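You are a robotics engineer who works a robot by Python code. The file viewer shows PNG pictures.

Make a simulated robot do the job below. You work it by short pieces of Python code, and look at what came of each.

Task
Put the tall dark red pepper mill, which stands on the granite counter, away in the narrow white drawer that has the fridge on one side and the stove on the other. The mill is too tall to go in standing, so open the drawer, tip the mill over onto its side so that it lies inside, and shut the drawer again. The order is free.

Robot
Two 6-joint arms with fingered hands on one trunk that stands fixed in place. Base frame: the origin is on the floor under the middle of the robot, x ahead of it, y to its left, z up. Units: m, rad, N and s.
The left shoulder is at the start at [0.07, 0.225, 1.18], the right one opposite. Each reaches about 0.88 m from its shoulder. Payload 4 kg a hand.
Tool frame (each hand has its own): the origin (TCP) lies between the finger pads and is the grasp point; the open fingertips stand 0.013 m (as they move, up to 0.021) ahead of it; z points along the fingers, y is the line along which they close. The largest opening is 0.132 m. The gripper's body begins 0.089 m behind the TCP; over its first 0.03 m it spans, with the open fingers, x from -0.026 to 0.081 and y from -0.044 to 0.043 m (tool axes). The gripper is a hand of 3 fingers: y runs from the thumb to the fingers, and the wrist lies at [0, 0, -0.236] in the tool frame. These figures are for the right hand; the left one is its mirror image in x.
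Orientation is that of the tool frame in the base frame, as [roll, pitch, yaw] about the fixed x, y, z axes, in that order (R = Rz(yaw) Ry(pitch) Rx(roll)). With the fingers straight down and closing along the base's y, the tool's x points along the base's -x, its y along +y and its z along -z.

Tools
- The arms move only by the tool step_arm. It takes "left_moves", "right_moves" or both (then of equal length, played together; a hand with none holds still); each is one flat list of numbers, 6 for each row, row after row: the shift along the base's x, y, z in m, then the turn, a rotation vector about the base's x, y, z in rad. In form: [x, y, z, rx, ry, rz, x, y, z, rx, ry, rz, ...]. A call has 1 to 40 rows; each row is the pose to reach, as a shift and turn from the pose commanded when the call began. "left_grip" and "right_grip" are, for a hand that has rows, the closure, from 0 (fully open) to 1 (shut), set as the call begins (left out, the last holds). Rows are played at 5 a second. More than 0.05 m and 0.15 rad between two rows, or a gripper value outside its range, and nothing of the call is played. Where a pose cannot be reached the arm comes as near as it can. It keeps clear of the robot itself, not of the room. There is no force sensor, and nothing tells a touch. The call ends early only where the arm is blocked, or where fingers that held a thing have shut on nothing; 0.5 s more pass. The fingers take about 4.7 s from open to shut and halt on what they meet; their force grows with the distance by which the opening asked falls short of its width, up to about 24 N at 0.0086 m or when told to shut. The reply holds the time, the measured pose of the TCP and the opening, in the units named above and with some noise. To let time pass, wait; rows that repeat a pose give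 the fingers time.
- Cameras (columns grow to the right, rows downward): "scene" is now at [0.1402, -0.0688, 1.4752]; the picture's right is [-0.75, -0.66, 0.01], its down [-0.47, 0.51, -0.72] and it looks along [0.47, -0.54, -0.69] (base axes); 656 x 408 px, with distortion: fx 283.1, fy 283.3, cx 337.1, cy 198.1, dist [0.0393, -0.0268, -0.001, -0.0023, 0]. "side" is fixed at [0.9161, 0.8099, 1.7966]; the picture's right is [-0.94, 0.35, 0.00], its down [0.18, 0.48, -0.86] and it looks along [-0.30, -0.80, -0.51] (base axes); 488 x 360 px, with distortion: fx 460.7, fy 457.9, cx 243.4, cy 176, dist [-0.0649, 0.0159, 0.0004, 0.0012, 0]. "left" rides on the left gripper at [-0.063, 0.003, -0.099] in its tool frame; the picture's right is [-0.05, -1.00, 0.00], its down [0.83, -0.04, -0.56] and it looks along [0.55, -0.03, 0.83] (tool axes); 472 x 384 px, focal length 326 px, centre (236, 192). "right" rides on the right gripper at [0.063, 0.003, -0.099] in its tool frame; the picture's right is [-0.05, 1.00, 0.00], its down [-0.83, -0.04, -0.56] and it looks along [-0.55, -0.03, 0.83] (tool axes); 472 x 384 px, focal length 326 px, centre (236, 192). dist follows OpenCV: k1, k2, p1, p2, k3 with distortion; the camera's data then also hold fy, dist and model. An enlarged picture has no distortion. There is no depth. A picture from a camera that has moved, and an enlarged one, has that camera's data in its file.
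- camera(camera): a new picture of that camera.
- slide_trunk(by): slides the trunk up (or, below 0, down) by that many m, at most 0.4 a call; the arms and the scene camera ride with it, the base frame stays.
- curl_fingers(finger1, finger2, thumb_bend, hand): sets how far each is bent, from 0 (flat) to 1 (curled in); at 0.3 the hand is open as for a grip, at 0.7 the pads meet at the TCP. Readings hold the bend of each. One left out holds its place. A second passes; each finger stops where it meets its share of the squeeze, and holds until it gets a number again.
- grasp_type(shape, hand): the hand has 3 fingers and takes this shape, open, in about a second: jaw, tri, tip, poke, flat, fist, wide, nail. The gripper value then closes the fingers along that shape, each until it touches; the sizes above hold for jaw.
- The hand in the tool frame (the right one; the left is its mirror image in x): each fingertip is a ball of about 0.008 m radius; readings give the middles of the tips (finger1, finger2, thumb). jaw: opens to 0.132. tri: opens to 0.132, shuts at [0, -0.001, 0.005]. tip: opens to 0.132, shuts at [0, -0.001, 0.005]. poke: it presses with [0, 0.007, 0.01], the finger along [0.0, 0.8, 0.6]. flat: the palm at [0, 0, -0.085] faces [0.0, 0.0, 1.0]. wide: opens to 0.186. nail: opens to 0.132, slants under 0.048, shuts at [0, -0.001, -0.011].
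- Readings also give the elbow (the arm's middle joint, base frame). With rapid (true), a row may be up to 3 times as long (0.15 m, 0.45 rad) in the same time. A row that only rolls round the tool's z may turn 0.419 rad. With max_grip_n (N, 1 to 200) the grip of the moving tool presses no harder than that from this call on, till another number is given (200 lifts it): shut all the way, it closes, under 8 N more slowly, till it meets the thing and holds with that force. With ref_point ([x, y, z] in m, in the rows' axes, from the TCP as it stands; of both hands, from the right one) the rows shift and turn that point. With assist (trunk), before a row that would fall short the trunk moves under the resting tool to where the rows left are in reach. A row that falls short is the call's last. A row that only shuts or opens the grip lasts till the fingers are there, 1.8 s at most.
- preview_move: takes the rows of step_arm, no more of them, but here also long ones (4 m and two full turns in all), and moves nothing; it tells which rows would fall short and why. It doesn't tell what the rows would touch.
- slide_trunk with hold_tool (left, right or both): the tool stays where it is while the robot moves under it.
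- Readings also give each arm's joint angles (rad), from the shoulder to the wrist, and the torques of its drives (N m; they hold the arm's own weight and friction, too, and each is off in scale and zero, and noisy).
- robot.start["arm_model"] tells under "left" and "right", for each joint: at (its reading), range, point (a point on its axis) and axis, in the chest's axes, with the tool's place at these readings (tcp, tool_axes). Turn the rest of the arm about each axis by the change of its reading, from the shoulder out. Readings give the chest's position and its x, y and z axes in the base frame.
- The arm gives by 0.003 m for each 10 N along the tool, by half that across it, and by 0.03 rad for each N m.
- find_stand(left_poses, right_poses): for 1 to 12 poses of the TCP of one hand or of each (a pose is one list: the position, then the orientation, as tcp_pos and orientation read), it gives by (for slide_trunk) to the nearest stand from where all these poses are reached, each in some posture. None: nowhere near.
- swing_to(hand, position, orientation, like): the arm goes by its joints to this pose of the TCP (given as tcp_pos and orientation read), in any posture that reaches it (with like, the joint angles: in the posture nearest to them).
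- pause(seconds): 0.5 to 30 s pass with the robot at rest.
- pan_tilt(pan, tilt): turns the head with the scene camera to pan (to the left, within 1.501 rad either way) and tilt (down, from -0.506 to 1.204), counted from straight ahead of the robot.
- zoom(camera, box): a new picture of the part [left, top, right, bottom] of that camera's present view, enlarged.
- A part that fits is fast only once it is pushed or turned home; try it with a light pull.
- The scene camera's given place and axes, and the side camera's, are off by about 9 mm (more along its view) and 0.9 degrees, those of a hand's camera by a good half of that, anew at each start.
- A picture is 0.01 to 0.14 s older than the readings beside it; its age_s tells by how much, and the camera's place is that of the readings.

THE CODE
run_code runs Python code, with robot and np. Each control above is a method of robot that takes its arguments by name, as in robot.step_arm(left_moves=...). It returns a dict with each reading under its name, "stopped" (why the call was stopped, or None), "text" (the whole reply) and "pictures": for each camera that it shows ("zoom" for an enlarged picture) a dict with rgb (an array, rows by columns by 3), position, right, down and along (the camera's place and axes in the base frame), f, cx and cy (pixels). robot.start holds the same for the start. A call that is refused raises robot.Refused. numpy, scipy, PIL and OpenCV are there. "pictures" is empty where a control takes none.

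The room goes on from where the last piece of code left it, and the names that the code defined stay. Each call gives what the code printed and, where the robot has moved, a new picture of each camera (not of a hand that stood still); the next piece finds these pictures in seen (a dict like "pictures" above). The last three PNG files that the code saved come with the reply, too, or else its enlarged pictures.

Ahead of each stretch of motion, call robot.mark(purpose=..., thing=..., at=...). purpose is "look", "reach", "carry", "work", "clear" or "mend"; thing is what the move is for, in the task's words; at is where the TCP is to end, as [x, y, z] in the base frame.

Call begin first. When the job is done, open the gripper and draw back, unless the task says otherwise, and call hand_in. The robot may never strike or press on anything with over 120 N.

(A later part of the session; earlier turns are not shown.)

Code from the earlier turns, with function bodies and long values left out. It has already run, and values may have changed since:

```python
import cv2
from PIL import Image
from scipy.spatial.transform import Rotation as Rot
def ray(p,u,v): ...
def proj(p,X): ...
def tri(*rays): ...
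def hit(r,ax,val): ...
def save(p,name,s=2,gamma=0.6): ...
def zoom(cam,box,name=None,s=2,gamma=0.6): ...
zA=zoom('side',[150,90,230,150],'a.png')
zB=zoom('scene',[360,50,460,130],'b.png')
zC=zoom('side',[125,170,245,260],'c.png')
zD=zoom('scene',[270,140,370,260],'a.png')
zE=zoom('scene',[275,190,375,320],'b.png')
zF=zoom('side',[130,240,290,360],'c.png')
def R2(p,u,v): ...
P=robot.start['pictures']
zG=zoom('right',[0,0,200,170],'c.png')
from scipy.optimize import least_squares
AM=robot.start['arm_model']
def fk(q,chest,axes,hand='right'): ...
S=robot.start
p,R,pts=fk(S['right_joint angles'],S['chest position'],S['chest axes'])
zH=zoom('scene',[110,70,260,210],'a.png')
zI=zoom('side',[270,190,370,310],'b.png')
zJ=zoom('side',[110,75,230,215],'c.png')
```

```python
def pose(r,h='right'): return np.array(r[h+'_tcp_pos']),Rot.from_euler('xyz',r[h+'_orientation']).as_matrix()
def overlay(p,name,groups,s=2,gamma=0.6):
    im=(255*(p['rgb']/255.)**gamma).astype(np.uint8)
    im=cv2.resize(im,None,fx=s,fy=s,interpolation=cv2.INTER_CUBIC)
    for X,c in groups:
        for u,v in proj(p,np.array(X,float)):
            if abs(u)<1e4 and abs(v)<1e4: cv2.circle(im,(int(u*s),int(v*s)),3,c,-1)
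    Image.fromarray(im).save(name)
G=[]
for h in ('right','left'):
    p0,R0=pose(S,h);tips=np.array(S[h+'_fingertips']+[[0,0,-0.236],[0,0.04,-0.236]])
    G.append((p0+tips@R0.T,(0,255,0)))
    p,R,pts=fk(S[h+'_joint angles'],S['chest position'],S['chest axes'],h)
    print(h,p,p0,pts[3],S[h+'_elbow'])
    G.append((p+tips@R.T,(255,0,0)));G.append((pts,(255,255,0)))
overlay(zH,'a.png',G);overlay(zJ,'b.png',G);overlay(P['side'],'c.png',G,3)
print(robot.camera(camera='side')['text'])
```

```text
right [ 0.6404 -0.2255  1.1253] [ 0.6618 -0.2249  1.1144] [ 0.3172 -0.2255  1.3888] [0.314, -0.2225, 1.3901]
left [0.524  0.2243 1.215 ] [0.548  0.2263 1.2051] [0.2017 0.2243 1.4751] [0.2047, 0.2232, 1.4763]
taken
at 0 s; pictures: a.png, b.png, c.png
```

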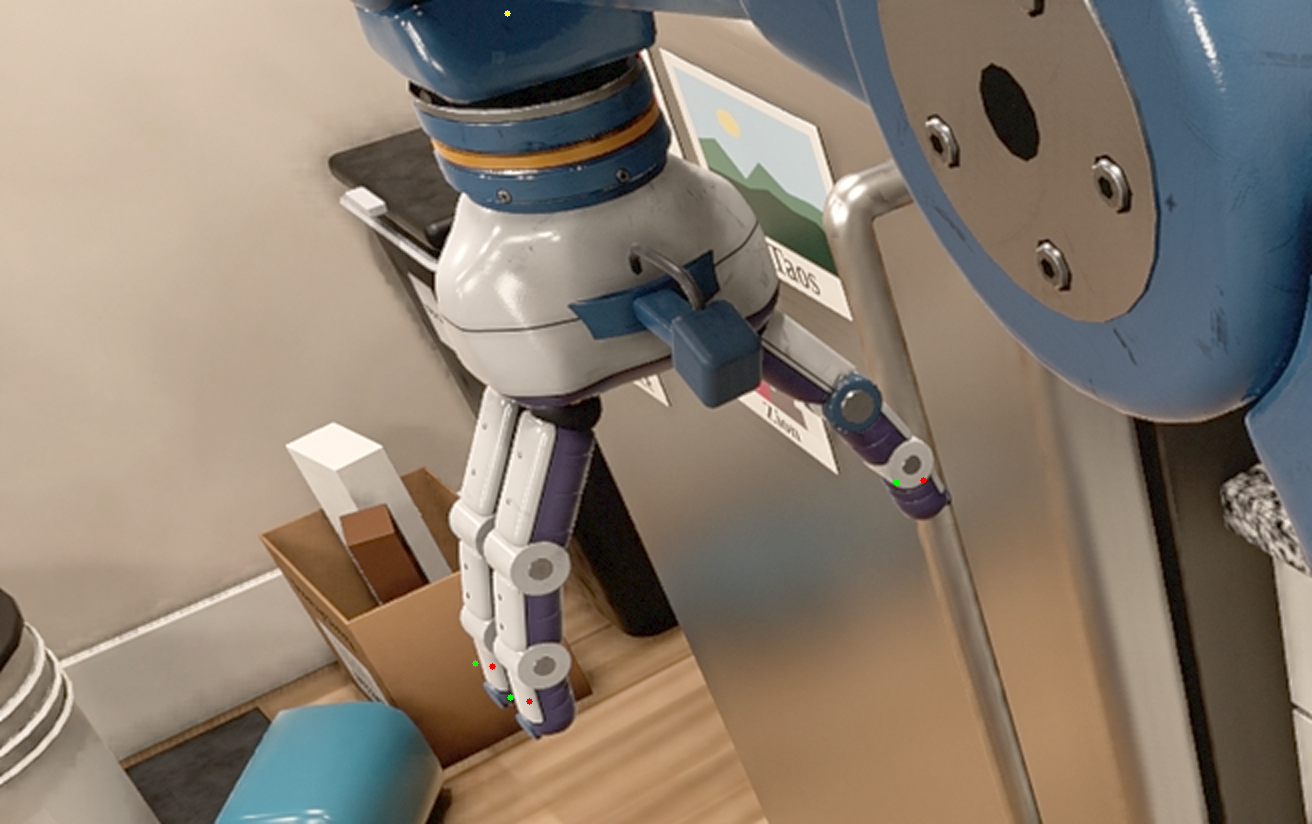

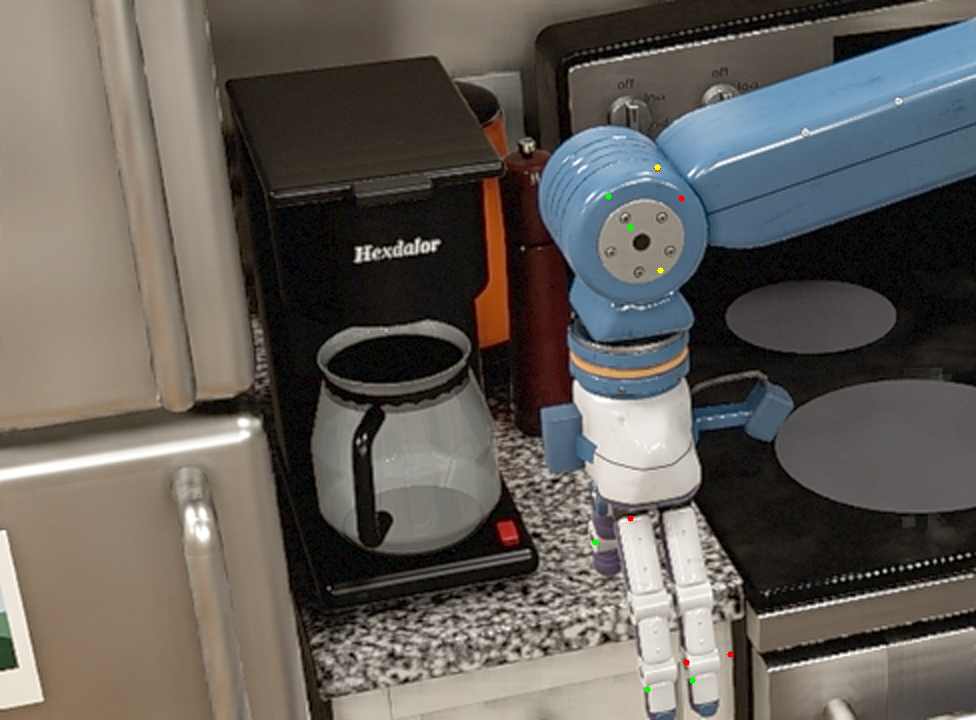

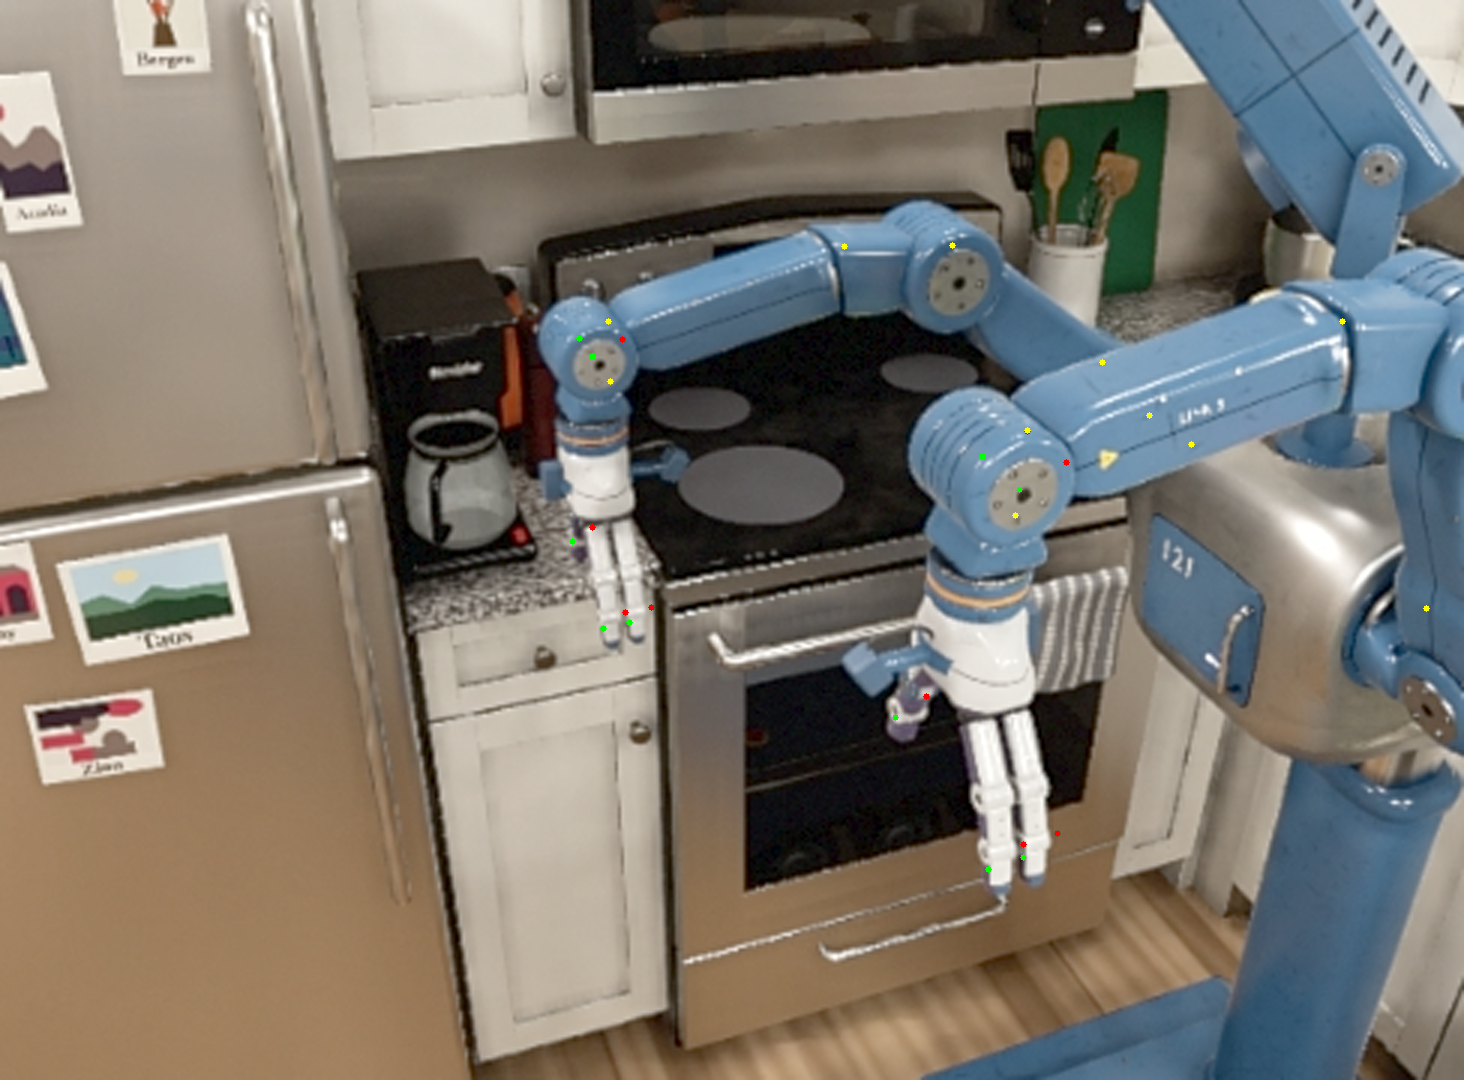

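```python
CAMS=['side','scene','right']
OFF={c:np.zeros(6) for c in CAMS}
def corr(p,cam,off=None):
    o=OFF[cam] if off is None else off
    A=np.array([p['right'],p['down'],p['along']]).T
    B=A@Rot.from_rotvec(o[3:]).as_matrix()
    q=dict(p);q['position']=np.array(p['position'])+A@o[:3];q['right'],q['down'],q['along']=B.T
    return q
OBS=[]  # name, cam, pic, u, v, sigma(m)
KNOWN={}
def ob(n,cam,p,u,v,s=2,sig=0.001): OBS.append((n,cam,p,u/s,v/s,sig))
for h in ('right','left'):
    p0,R0=pose(S,h)
    for i,t in enumerate(S[h+'_fingertips']): KNOWN[h+str(i)]=p0+R0@np.array(t)
ob('right0','scene',zH,548,712);ob('right2','scene',zH,921,497);ob('right1','scene',zH,513,680,sig=0.003)
ob('right0','side',zJ,703,700,sig=0.002);ob('right1','side',zJ,659,708,sig=0.002);ob('right2','side',zJ,607,561,sig=0.002)
ob('left0','side',zI,558,618,sig=0.0015);ob('left1','side',zI,627,600,sig=0.0015);ob('left2','side',zI,373,314,sig=0.0015)
ob('right2','right',P['right'],105,362,sig=0.001);ob('right0','right',P['right'],859,268,sig=0.001)
for n,a,b in [('dknob',(zC,715,597),(zD,800,690)),('drBL',(zC,158,559),(zD,481,341)),('doorTL',(zC,161,571),(zD,483,349)),('doorITL',(zC,290,640),(zD,560,466)),('drITL',(zC,219,360),(zD,514,225)),('drIBL',(zC,234,474),(zD,523,319)),('doorBL',(zF,193,680),(zE,533,552)),('doorIBL',(zF,262,606),(zE,578,556)),('doorIBR',(zF,491,542),(zE,740,690)),('milltop',(zA,337,155),(zB,497,260)),('stoveknob',(zA,582,58),(zB,1213,378))]:
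    ob(n,'side',*a);ob(n,'scene',*b)
for n,u,v in [('drBL',111,641),('doorTL',121,628),('doorITL',139,426),('doorBL',587,256),('doorIBL',543,183)]: ob(n,'right',zG,u,v)
ob('knob','side',zC,465,400);ob('knob','scene',zD,626,385,sig=0.003)
PLANE=['drBL','doorTL','doorITL','drITL','drIBL','doorBL','doorIBL','doorIBR']
def BA(verbose=True):
    names=sorted({o[0] for o in OBS if o[0] not in KNOWN})
    X0=[tri(*[ray(corr(p,c),u,v) for m,c,p,u,v,s in OBS if m==n])[0] for n in names]
    nc=len(CAMS)*6
    def f(x):
        res=[]
        X={n:x[nc+2+3*i:nc+5+3*i] for i,n in enumerate(names)};X.update(KNOWN)
        for n,c,p,u,v,s in OBS:
            k=CAMS.index(c);o,d=ray(corr(p,c,x[6*k:6*k+6]),u,v)
            res+=list(np.cross(X[n]-o,d)/s)
        for k,c in enumerate(CAMS):
            w=0.55 if c=='right' else 1
            res+=list(x[6*k:6*k+3]/(np.array([0.004,0.004,0.007])*w));res+=list(x[6*k+3:6*k+6]/(0.009*w))
        for n in PLANE: res.append((X[n][1]-x[nc]-x[nc+1]*(X[n][0]-0.65))/0.001)
        return np.array(res)
    s=least_squares(f,np.concatenate([np.concatenate([OFF[c] for c in CAMS]),[-0.575,0],np.concatenate(X0)]))
    for k,c in enumerate(CAMS): OFF[c]=s.x[6*k:6*k+6]
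    X={n:s.x[nc+2+3*i:nc+5+3*i] for i,n in enumerate(names)}
    if verbose:
        print('cost',s.cost,'plane',s.x[nc:nc+2]);print(OFF)
        for n in names: print(n,X[n])
        print([(o[0],o[1],round(float(np.linalg.norm(s.fun[3*i:3*i+3])),1)) for i,o in enumerate(OBS) if np.linalg.norm(s.fun[3*i:3*i+3])>1.5])
    return X
X=BA()
def RC(p,cam,u,v,s=2): return ray(corr(p,cam),u/s,v/s)
yf=X['drBL'][1]
print('drawer BR',hit(RC(zC,'side',753,432),1,yf))
print('counter front top L/R',hit(RC(zC,'side',100,275),1,yf+0.02),hit(RC(zC,'side',762,148),1,yf+0.02))
print('counter corner',tri(RC(zC,'side',100,278),RC(zD,'scene',398,93)),tri(RC(zC,'side',108,328),RC(zD,'scene',403,135)))
```

```text
cost 12.376555681672077 plane [-0.5695  0.0072]
{'side': array([ 0.0009,  0.0007,  0.0016,  0.0084, -0.0062, -0.0025]), 'scene': array([-0.0051,  0.0013, -0.0088,  0.0057, -0.002 ,  0.0078]), 'right': array([-0.0017,  0.0024, -0.0108, -0.0003,  0.0025,  0.004 ])}
dknob [ 0.5416 -0.5463  0.6676]
doorBL [ 0.8013 -0.5684  0.1082]
doorIBL [ 0.7443 -0.5691  0.1647]
doorIBR [ 0.5686 -0.57    0.1629]
doorITL [ 0.7446 -0.5692  0.6801]
doorTL [ 0.7997 -0.5683  0.7374]
drBL [ 0.8006 -0.5683  0.7443]
drIBL [ 0.7614 -0.5685  0.7831]
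drITL [ 0.7616 -0.5688  0.8473]
knob [ 0.6566 -0.5431  0.8163]
milltop [ 0.5828 -0.8256  1.1586]
stoveknob [ 0.4441 -1.0476  1.0963]
[]
drawer BR [ 0.5125 -0.5683  0.7441]
counter front top L/R [ 0.8098 -0.5483  0.9174] [ 0.5093 -0.5483  0.9174]
counter corner (array([ 0.8105, -0.5441,  0.9192]), [0.0005, 0.0005]) (array([ 0.8103, -0.5431,  0.8939]), [0.0008, 0.0008])
at 0 s; pictures: none, as the robot has not moved
```

```python
print('coffee base FR',hit(RC(zC,'side',446,128),2,0.92),'FL',hit(RC(zC,'side',115,190),2,0.92))
a=hit(RC(zJ,'side',503,165),1,-0.61);print('coffee top FR',a,'BR',hit(RC(zJ,'side',436,57),2,a[2]),'FL',hit(RC(zJ,'side',270,195),2,a[2]),'BL',hit(RC(zJ,'side',228,80),2,a[2]))
print('mill L/R',hit(RC(zB,'scene',389,500),1,-0.8256+0.0125),hit(RC(zB,'scene',533,515),1,-0.8256-0.0125))
o,d1=RC(zB,'scene',389,500);o,d2=RC(zB,'scene',533,515);print('dia',np.arccos(d1@d2)*np.linalg.norm(np.array([0.583,-0.8256,1.07])-o))
print('mill base front',hit(RC(zJ,'side',535,437),2,0.92))
print('stove front',hit(RC(zC,'side',805,285),0,0.495),'top',hit(RC(zC,'side',785,165),0,0.50), 'handle',hit(RC(zC,'side',910,345),1,-0.52))
print('fridge handle',tri(RC(zF,'side',42,355),RC(zE,'scene',210,215),RC(zG,'right',680,650)),tri(RC(zJ,'side',198,520),RC(zH,'scene',845,195)))
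print('fridge corner',hit(RC(zG,'right',750,290),2,0.05),hit(RC(zE,'scene',415,625),2,0.05))
print('upper cab',hit(RC(P['side'],'side',577,137,3),0,0.512),hit(RC(P['side'],'side',595,145,3),0,0.50))
o,d1=RC(zC,'side',436,398);o,d2=RC(zC,'side',494,394);print('knob dia',np.arccos(d1@d2)*np.linalg.norm(X['knob']-o))
LEAN=0.038
def chest(dz=0,lean=None):
    l=LEAN if lean is None else lean
    C=Rot.from_rotvec([0,l,0]).as_matrix();return C@np.array([0,0,1.1787+dz]),C.T
RNG=np.array(AM['right']['range']);J=[0,1,3,4,5,6]
def ik(p,R,q0,dz=0):
    c,ax=chest(dz)
    def f(x):
        q=np.zeros(7);q[J]=x
        a,B,_=fk(q,c,ax)
        return np.concatenate([a-p,0.3*Rot.from_matrix(B@R.T).as_rotvec()])
    s=least_squares(f,np.clip(np.array(q0)[J],RNG[J,0]+1e-3,RNG[J,1]-1e-3),bounds=(RNG[J,0],RNG[J,1]),max_nfev=40)
    q=np.zeros(7);q[J]=s.x
    return q,np.linalg.norm(s.fun),fk(q,c,ax)[2]
def frame(z,x):
    z=np.array(z,float);z/=np.linalg.norm(z);x=np.array(x,float);x=x-z*(x@z);x/=np.linalg.norm(x)
    return np.array([x,np.cross(z,x),z]).T
def dirz(yaw,pitch):
    y,p=np.radians([yaw,pitch]);return np.array([np.sin(y)*np.cos(p),-np.cos(y)*np.cos(p),-np.sin(p)])
def interp(p0,R0,p1,R1,n):
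    rv=Rot.from_matrix(R1@R0.T).as_rotvec()
    return [(p0+(p1-p0)*t,Rot.from_rotvec(rv*t).as_matrix()@R0) for t in np.linspace(0,1,n+1)[1:]]
def track(path,q,dz=0,show=1):
    for i,(p,R) in enumerate(path):
        q,e,pts=ik(p,R,q,dz)
        if show and (i%show==show-1 or i==len(path)-1): print(np.round(p,3),np.round(q[J],2),round(e,4),'elb',np.round(pts[3],2),'wr',np.round(pts[5],2))
    return q
import time;t=time.time()
p0,R0=pose(S);q0=np.array(S['right_joint angles'])
K=np.array([0.6566,-0.55,0.816])
for dz in (0,):
  for yaw,pit,xx in [(0,30,[0,0,1]),(0,30,[0,0,-1]),(20,30,[-1,0,0]),(20,30,[0,0,1])]:
    print(dz,yaw,pit,xx)
    Rk=frame(dirz(yaw,pit),xx)
    track(interp(p0,R0,K,Rk,6)+interp(K,Rk,K+[0,0.35,0],Rk,4),q0,dz,2)
print(time.time()-t)
```

```text
coffee base FR [ 0.6418 -0.6115  0.92  ] FL [ 0.7933 -0.6108  0.92  ]
coffee top FR [ 0.643  -0.61    1.2304] BR [ 0.6423 -0.835   1.2304] FL [ 0.7923 -0.611   1.2304] BL [ 0.7907 -0.8376  1.2304]
mill L/R [ 0.6009 -0.8131  1.086 ] [ 0.5648 -0.8381  1.0839]
dia 0.044056070975832744
mill base front [ 0.5971 -0.811   0.92  ]
stove front [ 0.495  -0.5337  0.8479] top [ 0.5    -0.5437  0.909 ] handle [ 0.4483 -0.52    0.8116]
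fridge handle (array([ 0.8745, -0.4072,  0.6216]), [0.0007, 0.0018, 0.0019]) (array([ 0.8752, -0.4049,  1.1239]), [0.0014, 0.0014])
fridge corner [ 0.8428 -0.4694  0.05  ] [ 0.8542 -0.4727  0.05  ]
upper cab [ 0.512  -0.825   1.3702] [ 0.5    -0.7867  1.3686]
knob dia 0.02640063328517047
0 0 30 [0, 0, 1]
[ 0.66  -0.333  1.015] [ 2.06  0.06  0.76 -0.36 -1.47 -2.03] 0.0 elb [ 0.39 -0.24  1.3 ] wr [ 0.7  -0.26  1.23]
[ 0.658 -0.442  0.915] [ 1.8   0.11  0.71 -0.77 -1.33 -2.37] 0.0 elb [ 0.41 -0.26  1.22] wr [ 0.7  -0.29  1.09]
[ 0.657 -0.55   0.816] [ 1.51  0.2   0.64 -1.26 -1.08 -2.55] 0.0 elb [ 0.4  -0.29  1.12] wr [ 0.66 -0.35  0.93]
[ 0.657 -0.375  0.816] [ 1.56 -0.1   0.75 -1.13 -1.27 -2.4 ] 0.0 elb [ 0.41 -0.19  1.14] wr [ 0.66 -0.17  0.93]
[ 0.657 -0.2    0.816] [ 1.28 -0.36  0.19 -1.05 -1.62 -2.54] 0.0105 elb [ 0.37 -0.11  1.06] wr [0.65 0.   0.94]
0 0 30 [0, 0, -1]
[ 0.66  -0.333  1.015] [ 2.4   0.08  1.41 -0.53 -0.81 -0.82] 0.0 elb [ 0.34 -0.25  1.39] wr [ 0.61 -0.26  1.23]
[ 0.658 -0.442  0.915] [ 2.11  0.16  1.38 -1.23 -0.79  0.23] 0.0 elb [ 0.38 -0.28  1.31] wr [ 0.61 -0.29  1.09]
[ 0.657 -0.55   0.816] [ 1.51  0.2   0.64 -1.26 -1.08  0.59] 0.0 elb [ 0.4  -0.29  1.12] wr [ 0.66 -0.35  0.93]
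[ 0.657 -0.375  0.816] [ 1.56 -0.1   0.76 -1.13 -1.27  0.74] 0.0 elb [ 0.41 -0.19  1.14] wr [ 0.66 -0.17  0.93]
[ 0.657 -0.2    0.816] [ 1.28 -0.36  0.19 -1.05 -1.62  0.61] 0.0104 elb [ 0.37 -0.11  1.06] wr [0.65 0.   0.94]
0 20 30 [-1, 0, 0]
[ 0.66  -0.333  1.015] [ 2.34  0.07  1.29 -0.47 -0.96 -1.42] 0.0 elb [ 0.35 -0.25  1.37] wr [ 0.64 -0.26  1.24]
[ 0.658 -0.442  0.915] [ 2.13  0.18  1.39 -1.21 -0.76 -0.9 ] 0.0 elb [ 0.38 -0.28  1.32] wr [ 0.61 -0.3   1.1 ]
[ 0.657 -0.55   0.816] [ 1.73  0.28  1.17 -1.84 -0.84 -0.44] 0.0 elb [ 0.4  -0.32  1.19] wr [ 0.59 -0.36  0.93]
[ 0.657 -0.375  0.816] [ 1.76 -0.09  1.26 -1.52 -0.98 -0.38] 0.0 elb [ 0.41 -0.19  1.2 ] wr [ 0.59 -0.18  0.93]
[ 0.657 -0.2    0.816] [ 1.63 -0.4   0.93 -1.16 -1.19 -0.57] 0.012 elb [ 0.39 -0.1   1.16] wr [ 0.6  -0.02  0.93]
0 20 30 [0, 0, 1]
[ 0.66  -0.333  1.015] [ 2.14  0.04  0.93 -0.41 -1.33 -2.06] 0.0 elb [ 0.38 -0.24  1.32] wr [ 0.69 -0.25  1.23]
[ 0.658 -0.442  0.915] [ 1.98  0.11  1.1  -0.98 -1.04 -2.28] 0.0 elb [ 0.4  -0.26  1.27] wr [ 0.66 -0.28  1.09]
[ 0.657 -0.55   0.816] [ 1.73  0.28  1.17 -1.84 -0.84 -2.19] 0.0 elb [ 0.4  -0.32  1.19] wr [ 0.59 -0.36  0.93]
[ 0.657 -0.375  0.816] [ 1.76 -0.09  1.26 -1.52 -0.98 -2.13] 0.0 elb [ 0.41 -0.19  1.2 ] wr [ 0.59 -0.18  0.93]
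[ 0.657 -0.2    0.816] [ 1.63 -0.4   0.93 -1.16 -1.19 -2.32] 0.0119 elb [ 0.39 -0.1   1.16] wr [ 0.6  -0.02  0.93]
0.4079475402832031
at 0 s; pictures: none, as the robot has not moved
```

```python
def knobR(yaw,pit,sgn=1):
    z=dirz(yaw,pit);y=np.cross(z,[0,1,0])*sgn;y/=np.linalg.norm(y)
    return np.array([np.cross(y,z),y,z]).T
M=np.array([0.584,-0.826,1.045])
for dz in (0,):
  Rk=knobR(15,17);print(Rk)
  qk=track(interp(p0,R0,K,Rk,6)+interp(K,Rk,K+[0,0.33,0],Rk,4),q0,dz,2)
  for yaw,pit,up in [(60,10,1),(60,10,-1),(65,20,1)]:
    print('mill',yaw,pit,up)
    Rm=frame(dirz(yaw,pit),[0,0,up])
    A=K+[0,0.33,0]-0.04*Rk[:,2]
    B=np.array([0.56,-0.25,1.0]);Rb=interp(A,Rk,M,Rm,4)[0][1]
    Cc=M-0.1*Rm[:,2]
    qm=track(interp(A,Rk,B,Rb,3)+interp(B,Rb,Cc,Rm,12)+interp(Cc,Rm,M,Rm,3),qk,dz,3)
    for top in ([0,-1,0],[0,1,0]):
        print(' place',top)
        ax_t=Rm.T@[0,0,1];fw_t=Rm.T@dirz(yaw,0)
        Rp=frame([0,0,-1],top)@frame(fw_t,ax_t).T
        D=np.array([0.54,-0.6,1.1])
        track(interp(M,Rm,D,Rm,4)+interp(D,Rm,np.array([0.655,-0.41,1.0]),Rp,12)+interp(np.array([0.655,-0.41,1.0]),Rp,np.array([0.655,-0.41,0.785]),Rp,4),qm,dz,4)
```

```text
[[ 0.5968  0.7632  0.2475]
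 [ 0.3831 -0.     -0.9237]
 [-0.705   0.6461 -0.2924]]
[ 0.66  -0.333  1.015] [ 2.51  0.14  1.65 -0.75 -0.49 -0.49] 0.0 elb [ 0.31 -0.27  1.41] wr [ 0.57 -0.27  1.22]
[ 0.658 -0.442  0.915] [ 2.17  0.21  1.69 -2.05 -0.74  1.33] 0.0 elb [ 0.37 -0.29  1.33] wr [ 0.54 -0.29  1.06]
[ 0.657 -0.55   0.816] [ 1.56  0.2   0.97 -1.8  -1.07  1.74] 0.0 elb [ 0.41 -0.29  1.14] wr [ 0.6  -0.33  0.89]
[ 0.657 -0.385  0.816] [ 1.58 -0.11  1.02 -1.54 -1.24  1.75] 0.0 elb [ 0.41 -0.19  1.14] wr [ 0.6  -0.17  0.89]
[ 0.657 -0.22   0.816] [ 1.41 -0.39  0.65 -1.33 -1.48  1.57] 0.0 elb [ 0.38 -0.1   1.1 ] wr [ 0.6  -0.    0.89]
mill 60 10 1
[ 0.56 -0.25  1.  ] [ 2.4  -0.4   1.85 -1.24 -0.79  2.25] 0.0699 elb [ 0.32 -0.1   1.37] wr [ 0.51 -0.12  1.12]
[ 0.545 -0.382  1.016] [ 2.57 -0.05  2.21 -1.94 -0.85  3.  ] 0.014 elb [ 0.3  -0.21  1.43] wr [ 0.43 -0.22  1.14]
[ 0.529 -0.513  1.031] [ 2.97  1.49  2.28 -2.78 -1.4   2.42] 0.0074 elb [ 0.13 -0.55  1.2 ] wr [ 0.38 -0.36  1.13]
[ 0.514 -0.645  1.047] [ 2.97  1.54  1.9  -2.86 -1.07  2.7 ] 0.0895 elb [ 0.12 -0.55  1.18] wr [ 0.43 -0.47  1.12]
[ 0.499 -0.777  1.062] [ 2.75  1.57  1.11 -1.35  0.25  1.55] 0.0986 elb [ 0.12 -0.55  1.17] wr [ 0.37 -0.71  1.06]
[ 0.584 -0.826  1.045] [ 2.86  1.57  1.13 -0.86  0.12  1.01] 0.0002 elb [ 0.12 -0.55  1.17] wr [ 0.38 -0.71  1.09]
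 place [0, -1, 0]
[ 0.54 -0.6   1.1 ] [2.97 1.52 2.03 0.04 1.12 0.12] 0.0772 elb [ 0.12 -0.55  1.19] wr [ 0.42 -0.43  1.12]
[ 0.578 -0.537  1.067] [2.97 1.09 2.   0.94 0.98 0.28] 0.0002 elb [ 0.15 -0.51  1.32] wr [ 0.44 -0.42  1.21]
[ 0.617 -0.473  1.033] [ 2.59  0.55  1.54  2.24  0.77 -0.09] 0.0 elb [ 0.27 -0.39  1.39] wr [ 0.55 -0.41  1.25]
[ 0.655 -0.41   1.   ] [ 2.36  0.47  1.22  2.86  1.05 -0.21] 0.0511 elb [ 0.32 -0.37  1.36] wr [ 0.61 -0.43  1.24]
[ 0.655 -0.41   0.785] [ 1.99  0.41  1.26  2.86  0.61 -0.16] 0.0806 elb [ 0.38 -0.35  1.26] wr [ 0.6  -0.4   1.04]
 place [0, 1, 0]
[ 0.54 -0.6   1.1 ] [2.97 1.52 2.03 0.04 1.12 0.12] 0.0772 elb [ 0.12 -0.55  1.19] wr [ 0.42 -0.43  1.12]
[ 0.578 -0.537  1.067] [ 2.97  1.27  1.83  1.03  0.56 -1.1 ] 0.061 elb [ 0.14 -0.53  1.27] wr [ 0.45 -0.48  1.19]
[ 0.617 -0.473  1.033] [ 2.73  0.82  1.62  2.27  0.62 -2.5 ] 0.0 elb [ 0.21 -0.46  1.37] wr [ 0.51 -0.47  1.24]
[ 0.655 -0.41   1.   ] [ 2.32  0.27  1.26  2.64  0.98 -3.  ] 0.0394 elb [ 0.34 -0.31  1.36] wr [ 0.63 -0.34  1.22]
[ 0.655 -0.41   0.785] [ 1.85  0.24  1.07  2.69  0.7  -3.  ] 0.0287 elb [ 0.4  -0.3   1.23] wr [ 0.64 -0.35  1.02]
mill 60 10 -1
[ 0.56 -0.25  1.  ] [ 2.19 -0.4   1.78 -1.5  -1.12  1.76] 0.0848 elb [ 0.35 -0.1   1.32] wr [ 0.51 -0.11  1.04]
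[ 0.545 -0.382  1.016] [ 2.32 -0.22  2.19 -1.98 -1.22  1.97] 0.0 elb [ 0.35 -0.15  1.37] wr [ 0.41 -0.19  1.06]
[ 0.529 -0.513  1.031] [ 2.49  0.85  2.26 -2.86 -1.58  1.24] 0.0106 elb [ 0.25 -0.47  1.32] wr [ 0.38 -0.33  1.07]
[ 0.514 -0.645  1.047] [ 2.9   1.4   1.94 -2.86 -1.16  0.31] 0.0962 elb [ 0.14 -0.54  1.22] wr [ 0.43 -0.46  1.13]
[ 0.499 -0.777  1.062] [ 2.75  1.57  1.11 -1.37  0.25 -1.58] 0.0986 elb [ 0.12 -0.55  1.17] wr [ 0.37 -0.72  1.06]
[ 0.584 -0.826  1.045] [ 2.86  1.57  1.13 -0.86  0.12 -2.13] 0.0001 elb [ 0.12 -0.55  1.17] wr [ 0.38 -0.71  1.09]
 place [0, -1, 0]
[ 0.54 -0.6   1.1 ] [ 2.96  1.51  2.03  0.04  1.12 -3.  ] 0.0775 elb [ 0.13 -0.55  1.19] wr [ 0.42 -0.43  1.12]
[ 0.578 -0.537  1.067] [ 2.97  1.09  2.    0.94  0.98 -2.86] 0.0003 elb [ 0.15 -0.51  1.32] wr [ 0.44 -0.42  1.21]
[ 0.617 -0.473  1.033] [ 2.63  0.56  1.66  2.04  0.71 -3.  ] 0.0258 elb [ 0.26 -0.4   1.4 ] wr [ 0.53 -0.4   1.24]
[ 0.655 -0.41   1.   ] [ 2.44  0.4   1.41  2.76  0.88 -3.  ] 0.0993 elb [ 0.31 -0.35  1.38] wr [ 0.59 -0.38  1.23]
[ 0.655 -0.41   0.785] [ 1.98  0.33  1.32  2.77  0.52 -3.  ] 0.1047 elb [ 0.39 -0.33  1.27] wr [ 0.59 -0.36  1.03]
 place [0, 1, 0]
[ 0.54 -0.6   1.1 ] [ 2.96  1.51  2.03  0.04  1.12 -3.  ] 0.0775 elb [ 0.13 -0.55  1.19] wr [ 0.42 -0.43  1.12]
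[ 0.578 -0.537  1.067] [ 2.66  1.16  1.65 -0.12  0.16 -3.  ] 0.1138 elb [ 0.18 -0.52  1.28] wr [ 0.46 -0.53  1.12]
[ 0.617 -0.473  1.033] [ 2.73  0.82  1.61 -0.87 -0.62 -2.5 ] 0.0 elb [ 0.21 -0.46  1.37] wr [ 0.51 -0.47  1.24]
[ 0.655 -0.41   1.   ] [ 2.32  0.27  1.26 -0.5  -0.98 -3.  ] 0.0395 elb [ 0.34 -0.31  1.36] wr [ 0.63 -0.34  1.22]
[ 0.655 -0.41   0.785] [ 1.85  0.24  1.07 -0.45 -0.7  -3.  ] 0.0288 elb [ 0.4  -0.3   1.23] wr [ 0.64 -0.35  1.02]
mill 65 20 1
[ 0.56 -0.25  1.  ] [ 2.41 -0.4   1.82 -1.12 -0.79  2.12] 0.0646 elb [ 0.32 -0.1   1.37] wr [ 0.52 -0.12  1.13]
[ 0.545 -0.384  1.02 ] [ 2.6  -0.02  2.21 -1.89 -0.8   2.91] 0.0 elb [ 0.29 -0.22  1.43] wr [ 0.43 -0.22  1.15]
[ 0.529 -0.518  1.04 ] [ 2.97  1.26  2.21 -2.49 -1.27  2.45] 0.0134 elb [ 0.14 -0.53  1.27] wr [ 0.4  -0.37  1.17]
[ 0.514 -0.652  1.059] [ 2.97  1.38  1.78 -2.49 -0.92  2.51] 0.0945 elb [ 0.13 -0.54  1.23] wr [ 0.44 -0.51  1.16]
[ 0.499 -0.786  1.079] [ 2.97  1.5   0.89 -0.6  -0.45  0.72] 0.0868 elb [ 0.13 -0.55  1.19] wr [ 0.35 -0.77  1.17]
[ 0.584 -0.826  1.045] [ 2.74  1.43  1.03 -0.15 -0.13  0.45] 0.0 elb [ 0.14 -0.54  1.21] wr [ 0.38 -0.73  1.13]
 place [0, -1, 0]
[ 0.54 -0.6   1.1 ] [ 2.97  1.33  1.86 -2.63 -0.82  3.  ] 0.0969 elb [ 0.14 -0.54  1.25] wr [ 0.44 -0.48  1.17]
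[ 0.578 -0.537  1.067] [ 2.97  1.04  1.82 -1.76 -0.83  3.  ] 0.0155 elb [ 0.15 -0.5   1.33] wr [ 0.46 -0.46  1.25]
[ 0.617 -0.473  1.033] [ 2.56  0.61  1.41 -0.62 -0.85  2.73] 0.0 elb [ 0.27 -0.41  1.38] wr [ 0.56 -0.46  1.26]
[ 0.655 -0.41   1.   ] [ 2.04  0.47  0.67  0.12 -1.45  2.71] 0.0 elb [ 0.36 -0.37  1.28] wr [ 0.66 -0.49  1.22]
[ 0.655 -0.41   0.785] [ 1.4   0.43  0.19  0.4  -1.37  2.6 ] 0.002 elb [ 0.37 -0.36  1.09] wr [ 0.65 -0.49  1.01]
 place [0, 1, 0]
[ 0.54 -0.6   1.1 ] [ 2.97  1.33  1.86 -2.63 -0.82  3.  ] 0.0969 elb [ 0.14 -0.54  1.25] wr [ 0.44 -0.48  1.17]
[ 0.578 -0.537  1.067] [ 2.97  1.16  1.76 -1.72 -0.63  1.74] 0.0439 elb [ 0.15 -0.52  1.3 ] wr [ 0.46 -0.49  1.23]
[ 0.617 -0.473  1.033] [ 2.66  0.67  1.58 -0.88 -0.69  0.73] 0.0 elb [ 0.24 -0.43  1.38] wr [ 0.53 -0.44  1.25]
[ 0.655 -0.41   1.   ] [ 2.23  0.22  1.12 -0.54 -1.08  0.08] 0.0 elb [ 0.36 -0.29  1.34] wr [ 0.65 -0.33  1.22]
[ 0.655 -0.41   0.785] [ 1.77  0.2   0.95 -0.53 -0.81  0.18] 0.0 elb [ 0.41 -0.29  1.21] wr [ 0.65 -0.33  1.01]
at 0 s; pictures: none, as the robot has not moved
```

```python
Rk=knobR(15,17,-1);print(Rk)
qk=track(interp(p0,R0,K,Rk,6)+interp(K,Rk,K+[0,0.33,0],Rk,4),q0,0,1)
for yaw in (30,40,48):
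  for pit in (0,10,20):
    Rm=frame(dirz(yaw,pit),[0,0,-1]);print('--',yaw,pit)
    for pp in (M,M-0.06*Rm[:,2],M+[-0.01,0.2,0.03]):
        q,e,pts=ik(pp,Rm,[2.3,0.9,0,1.3,-2,-0.7,-0.9]);print(np.round(q[J],2),round(e,4),pts[3].round(2),pts[5].round(2))
    ax_t=Rm.T@[0,0,1];fw_t=Rm.T@dirz(yaw,0)
    Rp=frame([0,0,-1],[0,-1,0])@frame(fw_t,ax_t).T
    q,e,pts=ik(np.array([0.64,-0.41,0.785]),Rp,[1.8,0.4,0,1,0,-1,-0.4]);print(' place',np.round(q[J],2),round(e,4))
```

```text
[[-0.5968 -0.7632  0.2475]
 [-0.3831  0.     -0.9237]
 [ 0.705  -0.6461 -0.2924]]
[ 0.661 -0.279  1.065] [ 2.29  0.01  1.   -0.23 -1.31 -1.67] 0.0 elb [ 0.36 -0.23  1.36] wr [ 0.67 -0.23  1.3 ]
[ 0.66  -0.333  1.015] [ 2.2   0.02  1.06 -0.48 -1.21 -1.71] 0.0 elb [ 0.37 -0.23  1.34] wr [ 0.67 -0.23  1.23]
[ 0.659 -0.387  0.965] [ 2.1   0.04  1.13 -0.78 -1.11 -1.67] 0.0 elb [ 0.39 -0.24  1.31] wr [ 0.66 -0.24  1.15]
[ 0.658 -0.442  0.915] [ 1.97  0.08  1.16 -1.12 -1.04 -1.58] 0.0 elb [ 0.4  -0.25  1.27] wr [ 0.65 -0.26  1.07]
[ 0.657 -0.496  0.866] [ 1.79  0.13  1.12 -1.48 -1.04 -1.46] 0.0 elb [ 0.41 -0.27  1.21] wr [ 0.63 -0.29  0.98]
[ 0.657 -0.55   0.816] [ 1.56  0.2   0.97 -1.8  -1.07 -1.4 ] 0.0 elb [ 0.41 -0.29  1.14] wr [ 0.6  -0.33  0.89]
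[ 0.657 -0.468  0.816] [ 1.58  0.05  1.04 -1.69 -1.16 -1.37] 0.0 elb [ 0.41 -0.24  1.15] wr [ 0.6  -0.25  0.89]
[ 0.657 -0.385  0.816] [ 1.58 -0.11  1.02 -1.54 -1.24 -1.39] 0.0 elb [ 0.41 -0.19  1.14] wr [ 0.6  -0.17  0.89]
[ 0.657 -0.303  0.816] [ 1.53 -0.26  0.91 -1.41 -1.34 -1.45] 0.0 elb [ 0.4  -0.14  1.13] wr [ 0.6  -0.08  0.89]
[ 0.657 -0.22   0.816] [ 1.41 -0.39  0.65 -1.33 -1.48 -1.57] 0.0 elb [ 0.38 -0.1   1.1 ] wr [ 0.6  -0.    0.89]
-- 30 0
[ 2.09  0.94  1.13 -2.86 -0.91  0.99] 0.0218 [ 0.27 -0.49  1.24] [ 0.49 -0.62  1.05]
[ 2.26  0.98  1.43 -2.86 -1.15  0.89] 0.0368 [ 0.25 -0.49  1.27] [ 0.48 -0.56  1.05]
[ 2.44  0.88  1.88 -2.84 -1.48  0.89] 0.0 [ 0.25 -0.47  1.31] [ 0.46 -0.42  1.07]
 place [ 1.8   0.35  0.93 -0.1  -0.84 -0.28] 0.0
-- 30 10
[ 2.33  1.07  1.24 -2.86 -0.77  0.75] 0.0007 [ 0.23 -0.51  1.26] [ 0.47 -0.62  1.09]
[ 2.6   1.21  1.52 -2.86 -1.    0.51] 0.015 [ 0.18 -0.53  1.26] [ 0.45 -0.57  1.1 ]
[ 2.58  0.93  1.9  -2.71 -1.33  0.73] 0.0 [ 0.22 -0.48  1.32] [ 0.46 -0.42  1.12]
 place [ 1.73  0.41  0.79  0.13 -0.98 -0.48] 0.0
-- 30 20
[ 2.42  1.08  1.21 -2.56 -0.63  0.43] 0.0 [ 0.22 -0.51  1.27] [ 0.47 -0.63  1.13]
[ 2.85  1.36  1.52 -2.69 -0.94  0.12] 0.0 [ 0.14 -0.54  1.23] [ 0.44 -0.58  1.15]
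[ 2.7   0.96  1.88 -2.52 -1.2   0.55] 0.0 [ 0.2  -0.49  1.33] [ 0.46 -0.43  1.16]
 place [ 1.59  0.45  0.55  0.34 -1.2  -0.6 ] 0.0
-- 40 0
[ 2.09  0.93  1.08 -2.86 -0.78  0.98] 0.0641 [ 0.28 -0.48  1.24] [ 0.5  -0.62  1.06]
[ 2.34  1.02  1.41 -2.86 -1.    0.79] 0.0826 [ 0.24 -0.5   1.27] [ 0.48 -0.57  1.07]
[ 2.47  0.88  1.89 -2.86 -1.4   0.87] 0.0376 [ 0.25 -0.47  1.32] [ 0.46 -0.42  1.08]
 place [ 1.8   0.35  0.93 -0.1  -0.84 -0.28] 0.0
-- 40 10
[ 2.48  1.17  1.24 -2.86 -0.58  0.53] 0.0323 [ 0.19 -0.52  1.26] [ 0.45 -0.64  1.12]
[ 2.93  1.49  1.47 -2.86 -0.79  0.03] 0.0437 [ 0.13 -0.55  1.2 ] [ 0.43 -0.61  1.13]
[ 2.72  1.13  1.94 -2.86 -1.24  0.52] 0.0165 [ 0.18 -0.52  1.29] [ 0.44 -0.44  1.12]
 place [ 1.73  0.41  0.79  0.13 -0.98 -0.48] 0.0
-- 40 20
[ 2.57  1.24  1.23 -2.72 -0.49  0.3 ] 0.0 [ 0.18 -0.53  1.25] [ 0.44 -0.66  1.13]
[ 2.97  1.49  1.46 -2.71 -0.78 -0.11] 0.0253 [ 0.13 -0.55  1.2 ] [ 0.43 -0.61  1.14]
[ 2.96  1.37  1.94 -2.75 -1.19  0.14] 0.0 [ 0.13 -0.54  1.23] [ 0.43 -0.46  1.16]
 place [ 1.59  0.45  0.55  0.34 -1.2  -0.6 ] 0.0
-- 48 0
[ 2.97  1.56  1.2  -2.86 -0.3  -0.13] 0.0743 [ 0.12 -0.55  1.17] [ 0.4  -0.69  1.12]
[ 2.97  1.55  1.3  -2.86 -0.46 -0.11] 0.0951 [ 0.12 -0.55  1.18] [ 0.42 -0.66  1.12]
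[ 2.52  0.89  1.9  -2.86 -1.31  0.81] 0.0696 [ 0.24 -0.48  1.32] [ 0.46 -0.42  1.1 ]
 place [ 1.8   0.35  0.93 -0.1  -0.84 -0.28] 0.0
-- 48 10
[ 2.97  1.58  1.24 -2.86 -0.38 -0.14] 0.0263 [ 0.12 -0.55  1.17] [ 0.41 -0.68  1.11]
[ 2.97  1.55  1.35 -2.86 -0.54 -0.1 ] 0.0567 [ 0.12 -0.55  1.18] [ 0.42 -0.65  1.12]
[ 2.89  1.32  1.93 -2.86 -1.11  0.24] 0.0399 [ 0.14 -0.54  1.25] [ 0.43 -0.46  1.15]
 place [ 1.73  0.41  0.79  0.13 -0.98 -0.48] 0.0
-- 48 20
[ 2.71  1.36  1.21 -2.72 -0.33  0.07] 0.0 [ 0.15 -0.54  1.23] [ 0.42 -0.68  1.13]
[ 2.97  1.5   1.35 -2.61 -0.57 -0.28] 0.0444 [ 0.13 -0.55  1.19] [ 0.42 -0.65  1.14]
[ 2.97  1.41  1.91 -2.78 -1.07  0.07] 0.0218 [ 0.13 -0.54  1.22] [ 0.43 -0.47  1.15]
 place [ 1.59  0.45  0.55  0.34 -1.2  -0.6 ] 0.0
at 0 s; pictures: none, as the robot has not moved
```

```python
CMD=[np.array([0.6618,-0.225,1.1144]),np.diag([-1.,1,-1])]
def rows(path):
    out=[]
    for p,R in path: out+=list(p-CMD[0])+list(Rot.from_matrix(R@CMD[1].T).as_rotvec())
    return [float(x) for x in out]
def ease(p0,R0,p1,R1,n):
    rv=Rot.from_matrix(R1@R0.T).as_rotvec();t=np.linspace(0,1,n+1)[1:];t=0.35*t+0.65*(3*t**2-2*t**3)
    return [(p0+(p1-p0)*s,Rot.from_rotvec(rv*s).as_matrix()@R0) for s in t]
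def report(r):
    for k in ('stopped','time_s','right_tcp_pos','right_orientation','right_width','right_bend','right_fingertips','right_joint angles','right_joint torques','chest position','chest axes'): print(k,r.get(k))
    p,R=pose(r);print('err',p-CMD[0],Rot.from_matrix(R@CMD[1].T).as_rotvec())
def go(path,**kw):
    global last
    r=robot.step_arm(right_moves=rows(path),**kw);last=r
    CMD[0],CMD[1]=path[-1][0].copy(),path[-1][1].copy()
    report(r)
    if r['stopped']: print(r['text'])
    return r
pre=K-0.06*Rk[:,2]
path=ease(*CMD,pre,Rk,16)
print(robot.preview_move(right_moves=rows(path+[(K,Rk),(K+[0,0.3,0],Rk),(K+[0,0.33,0],Rk)]))['text'])
robot.mark(purpose='reach',thing='knob of the narrow white drawer',at=K.tolist())
r=go(path,right_grip=0.55)
print(fk(r['right_joint angles'],*chest())[0])
```

```text
every row is in reach
right fingertips at the last pose, as now bent (base frame): [[0.593, -0.229, 0.775], [0.607, -0.22, 0.758], [0.714, -0.224, 0.863]]
stopped None
time_s 4.2
right_tcp_pos [0.6421, -0.4942, 0.8346]
right_orientation [-2.003, -0.779, -2.562]
right_width 0.0595
right_bend [0.52, 0.52, 0.52]
right_fingertips [[0.0124, 0.0376, 0.0045], [-0.012, 0.038, 0.0054], [-0.0001, -0.0386, 0.0039]]
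right_joint angles [1.676, 0.112, 0.0, 1.194, -1.775, -1.141, -1.306]
right_joint torques [18.61, -0.24, -0.06, -3.16, -0.34, -0.84, 0.12]
chest position [0.0222, 0.0006, 1.1801]
chest axes [[0.9998, 0.0, -0.0192], [0.0, 1.0, 0.0001], [0.0192, -0.0001, 0.9998]]
err [0.0004 0.0004 0.0011] [ 0.0062 -0.0001  0.0039]
[ 0.6408 -0.4948  0.8337]
at 4 s; pictures: scene, right, side
```

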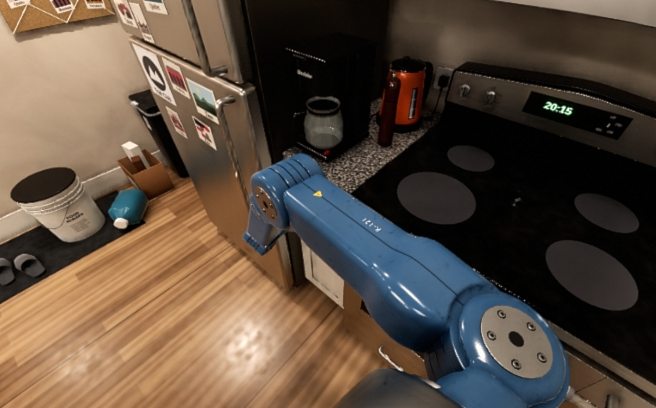

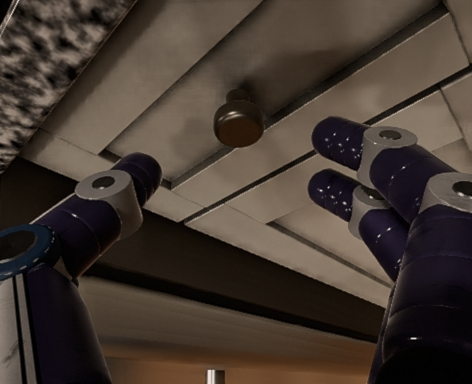

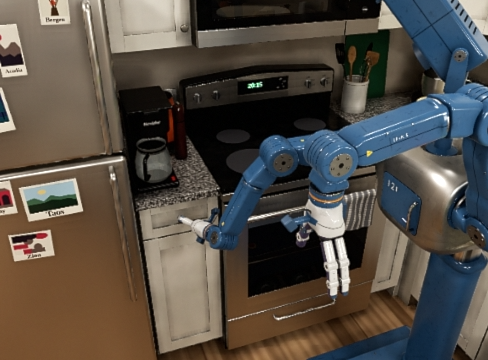

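```python
h1=seen['right'];r1=last
p1,R1=pose(r1);tips=p1+np.array(r1['right_fingertips'])@R1.T
def circ(c,r,ax,n=24):
    F=frame(ax,[0.3,0.5,0.8]);return [np.array(c)+r*(np.cos(a)*F[:,0]+np.sin(a)*F[:,1]) for a in np.linspace(0,2*np.pi,n,endpoint=False)]
overlay(corr(h1,'right'),'a.png',[(tips,(0,255,0)),(list(X.values()),(255,0,0)),(circ(X['knob'],0.0132,[0,1,0]),(255,255,0))],3)
zK=zoom('right',[170,60,310,175],'b.png')
zL=zoom('side',[160,190,250,260],'c.png')
```

```text
at 4 s; pictures: a.png, b.png, c.png
```

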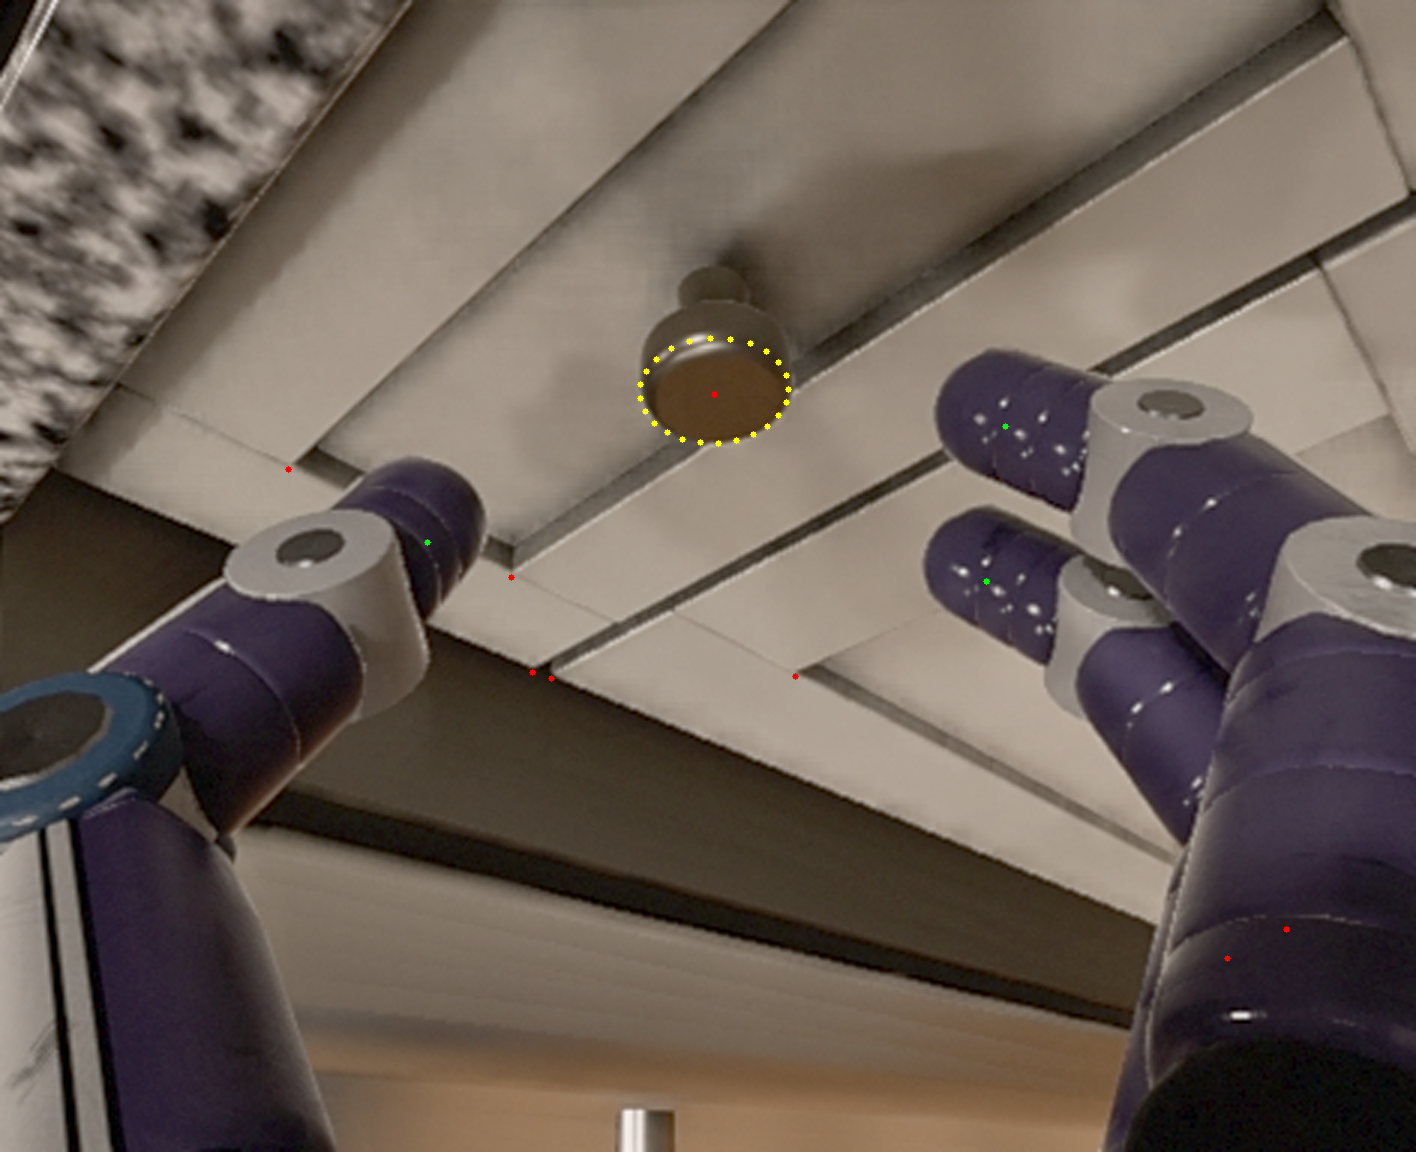

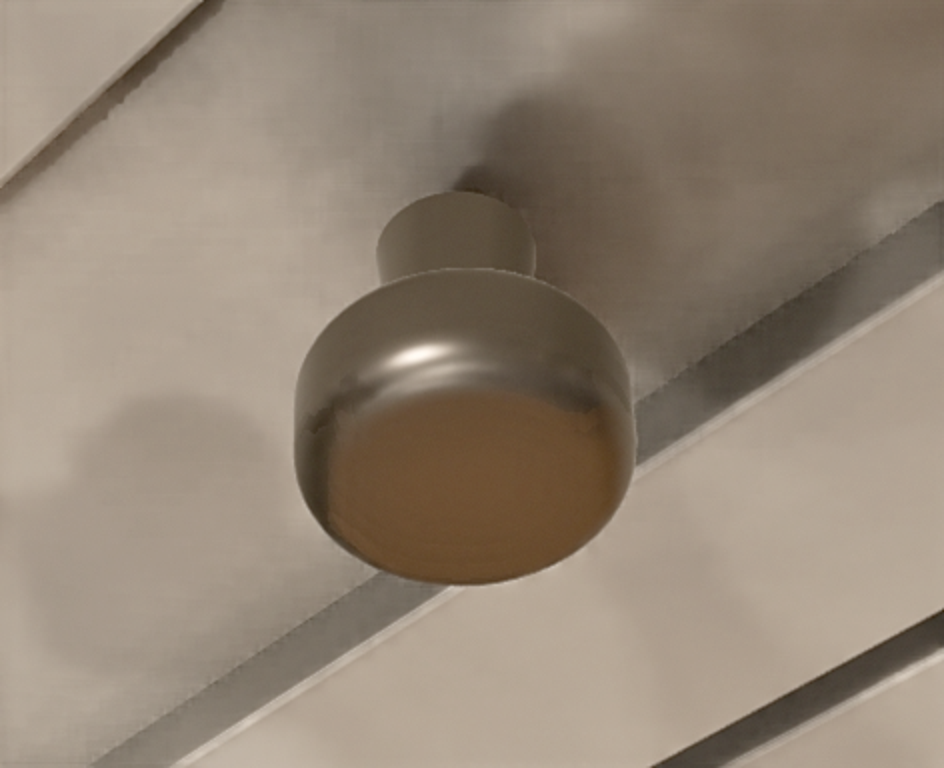

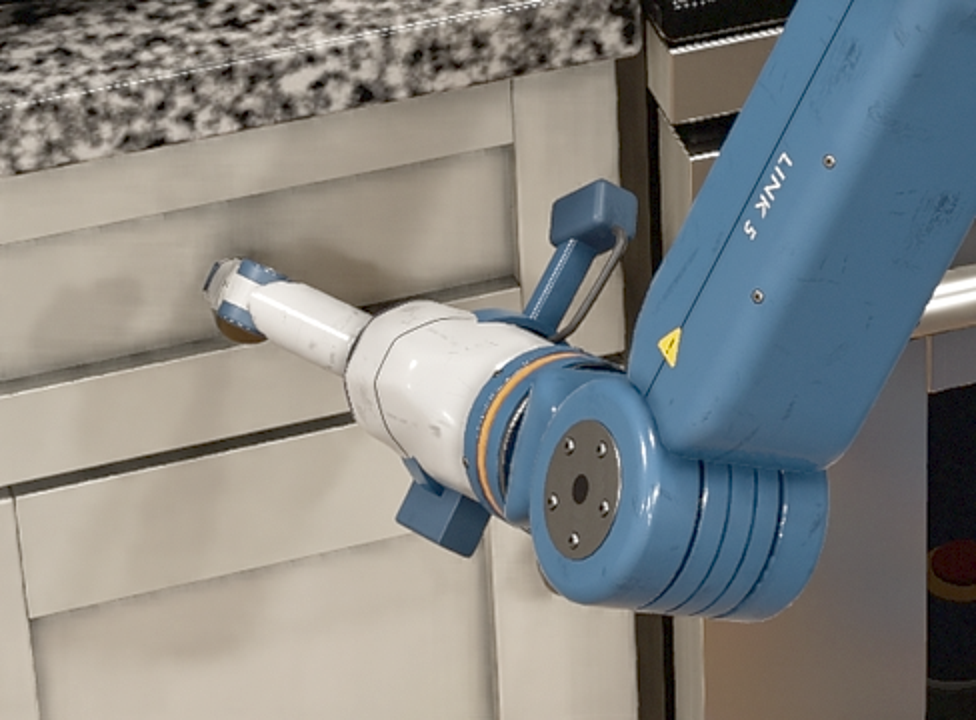

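```python
zM=zoom('scene',[280,25,460,175],'a.png',gamma=0.45)
zN=zoom('side',[135,85,225,195],'b.png',gamma=0.5)
zO=zoom('scene',[345,65,435,155],'c.png',gamma=0.5)
```

```text
at 4 s; pictures: a.png, b.png, c.png
```

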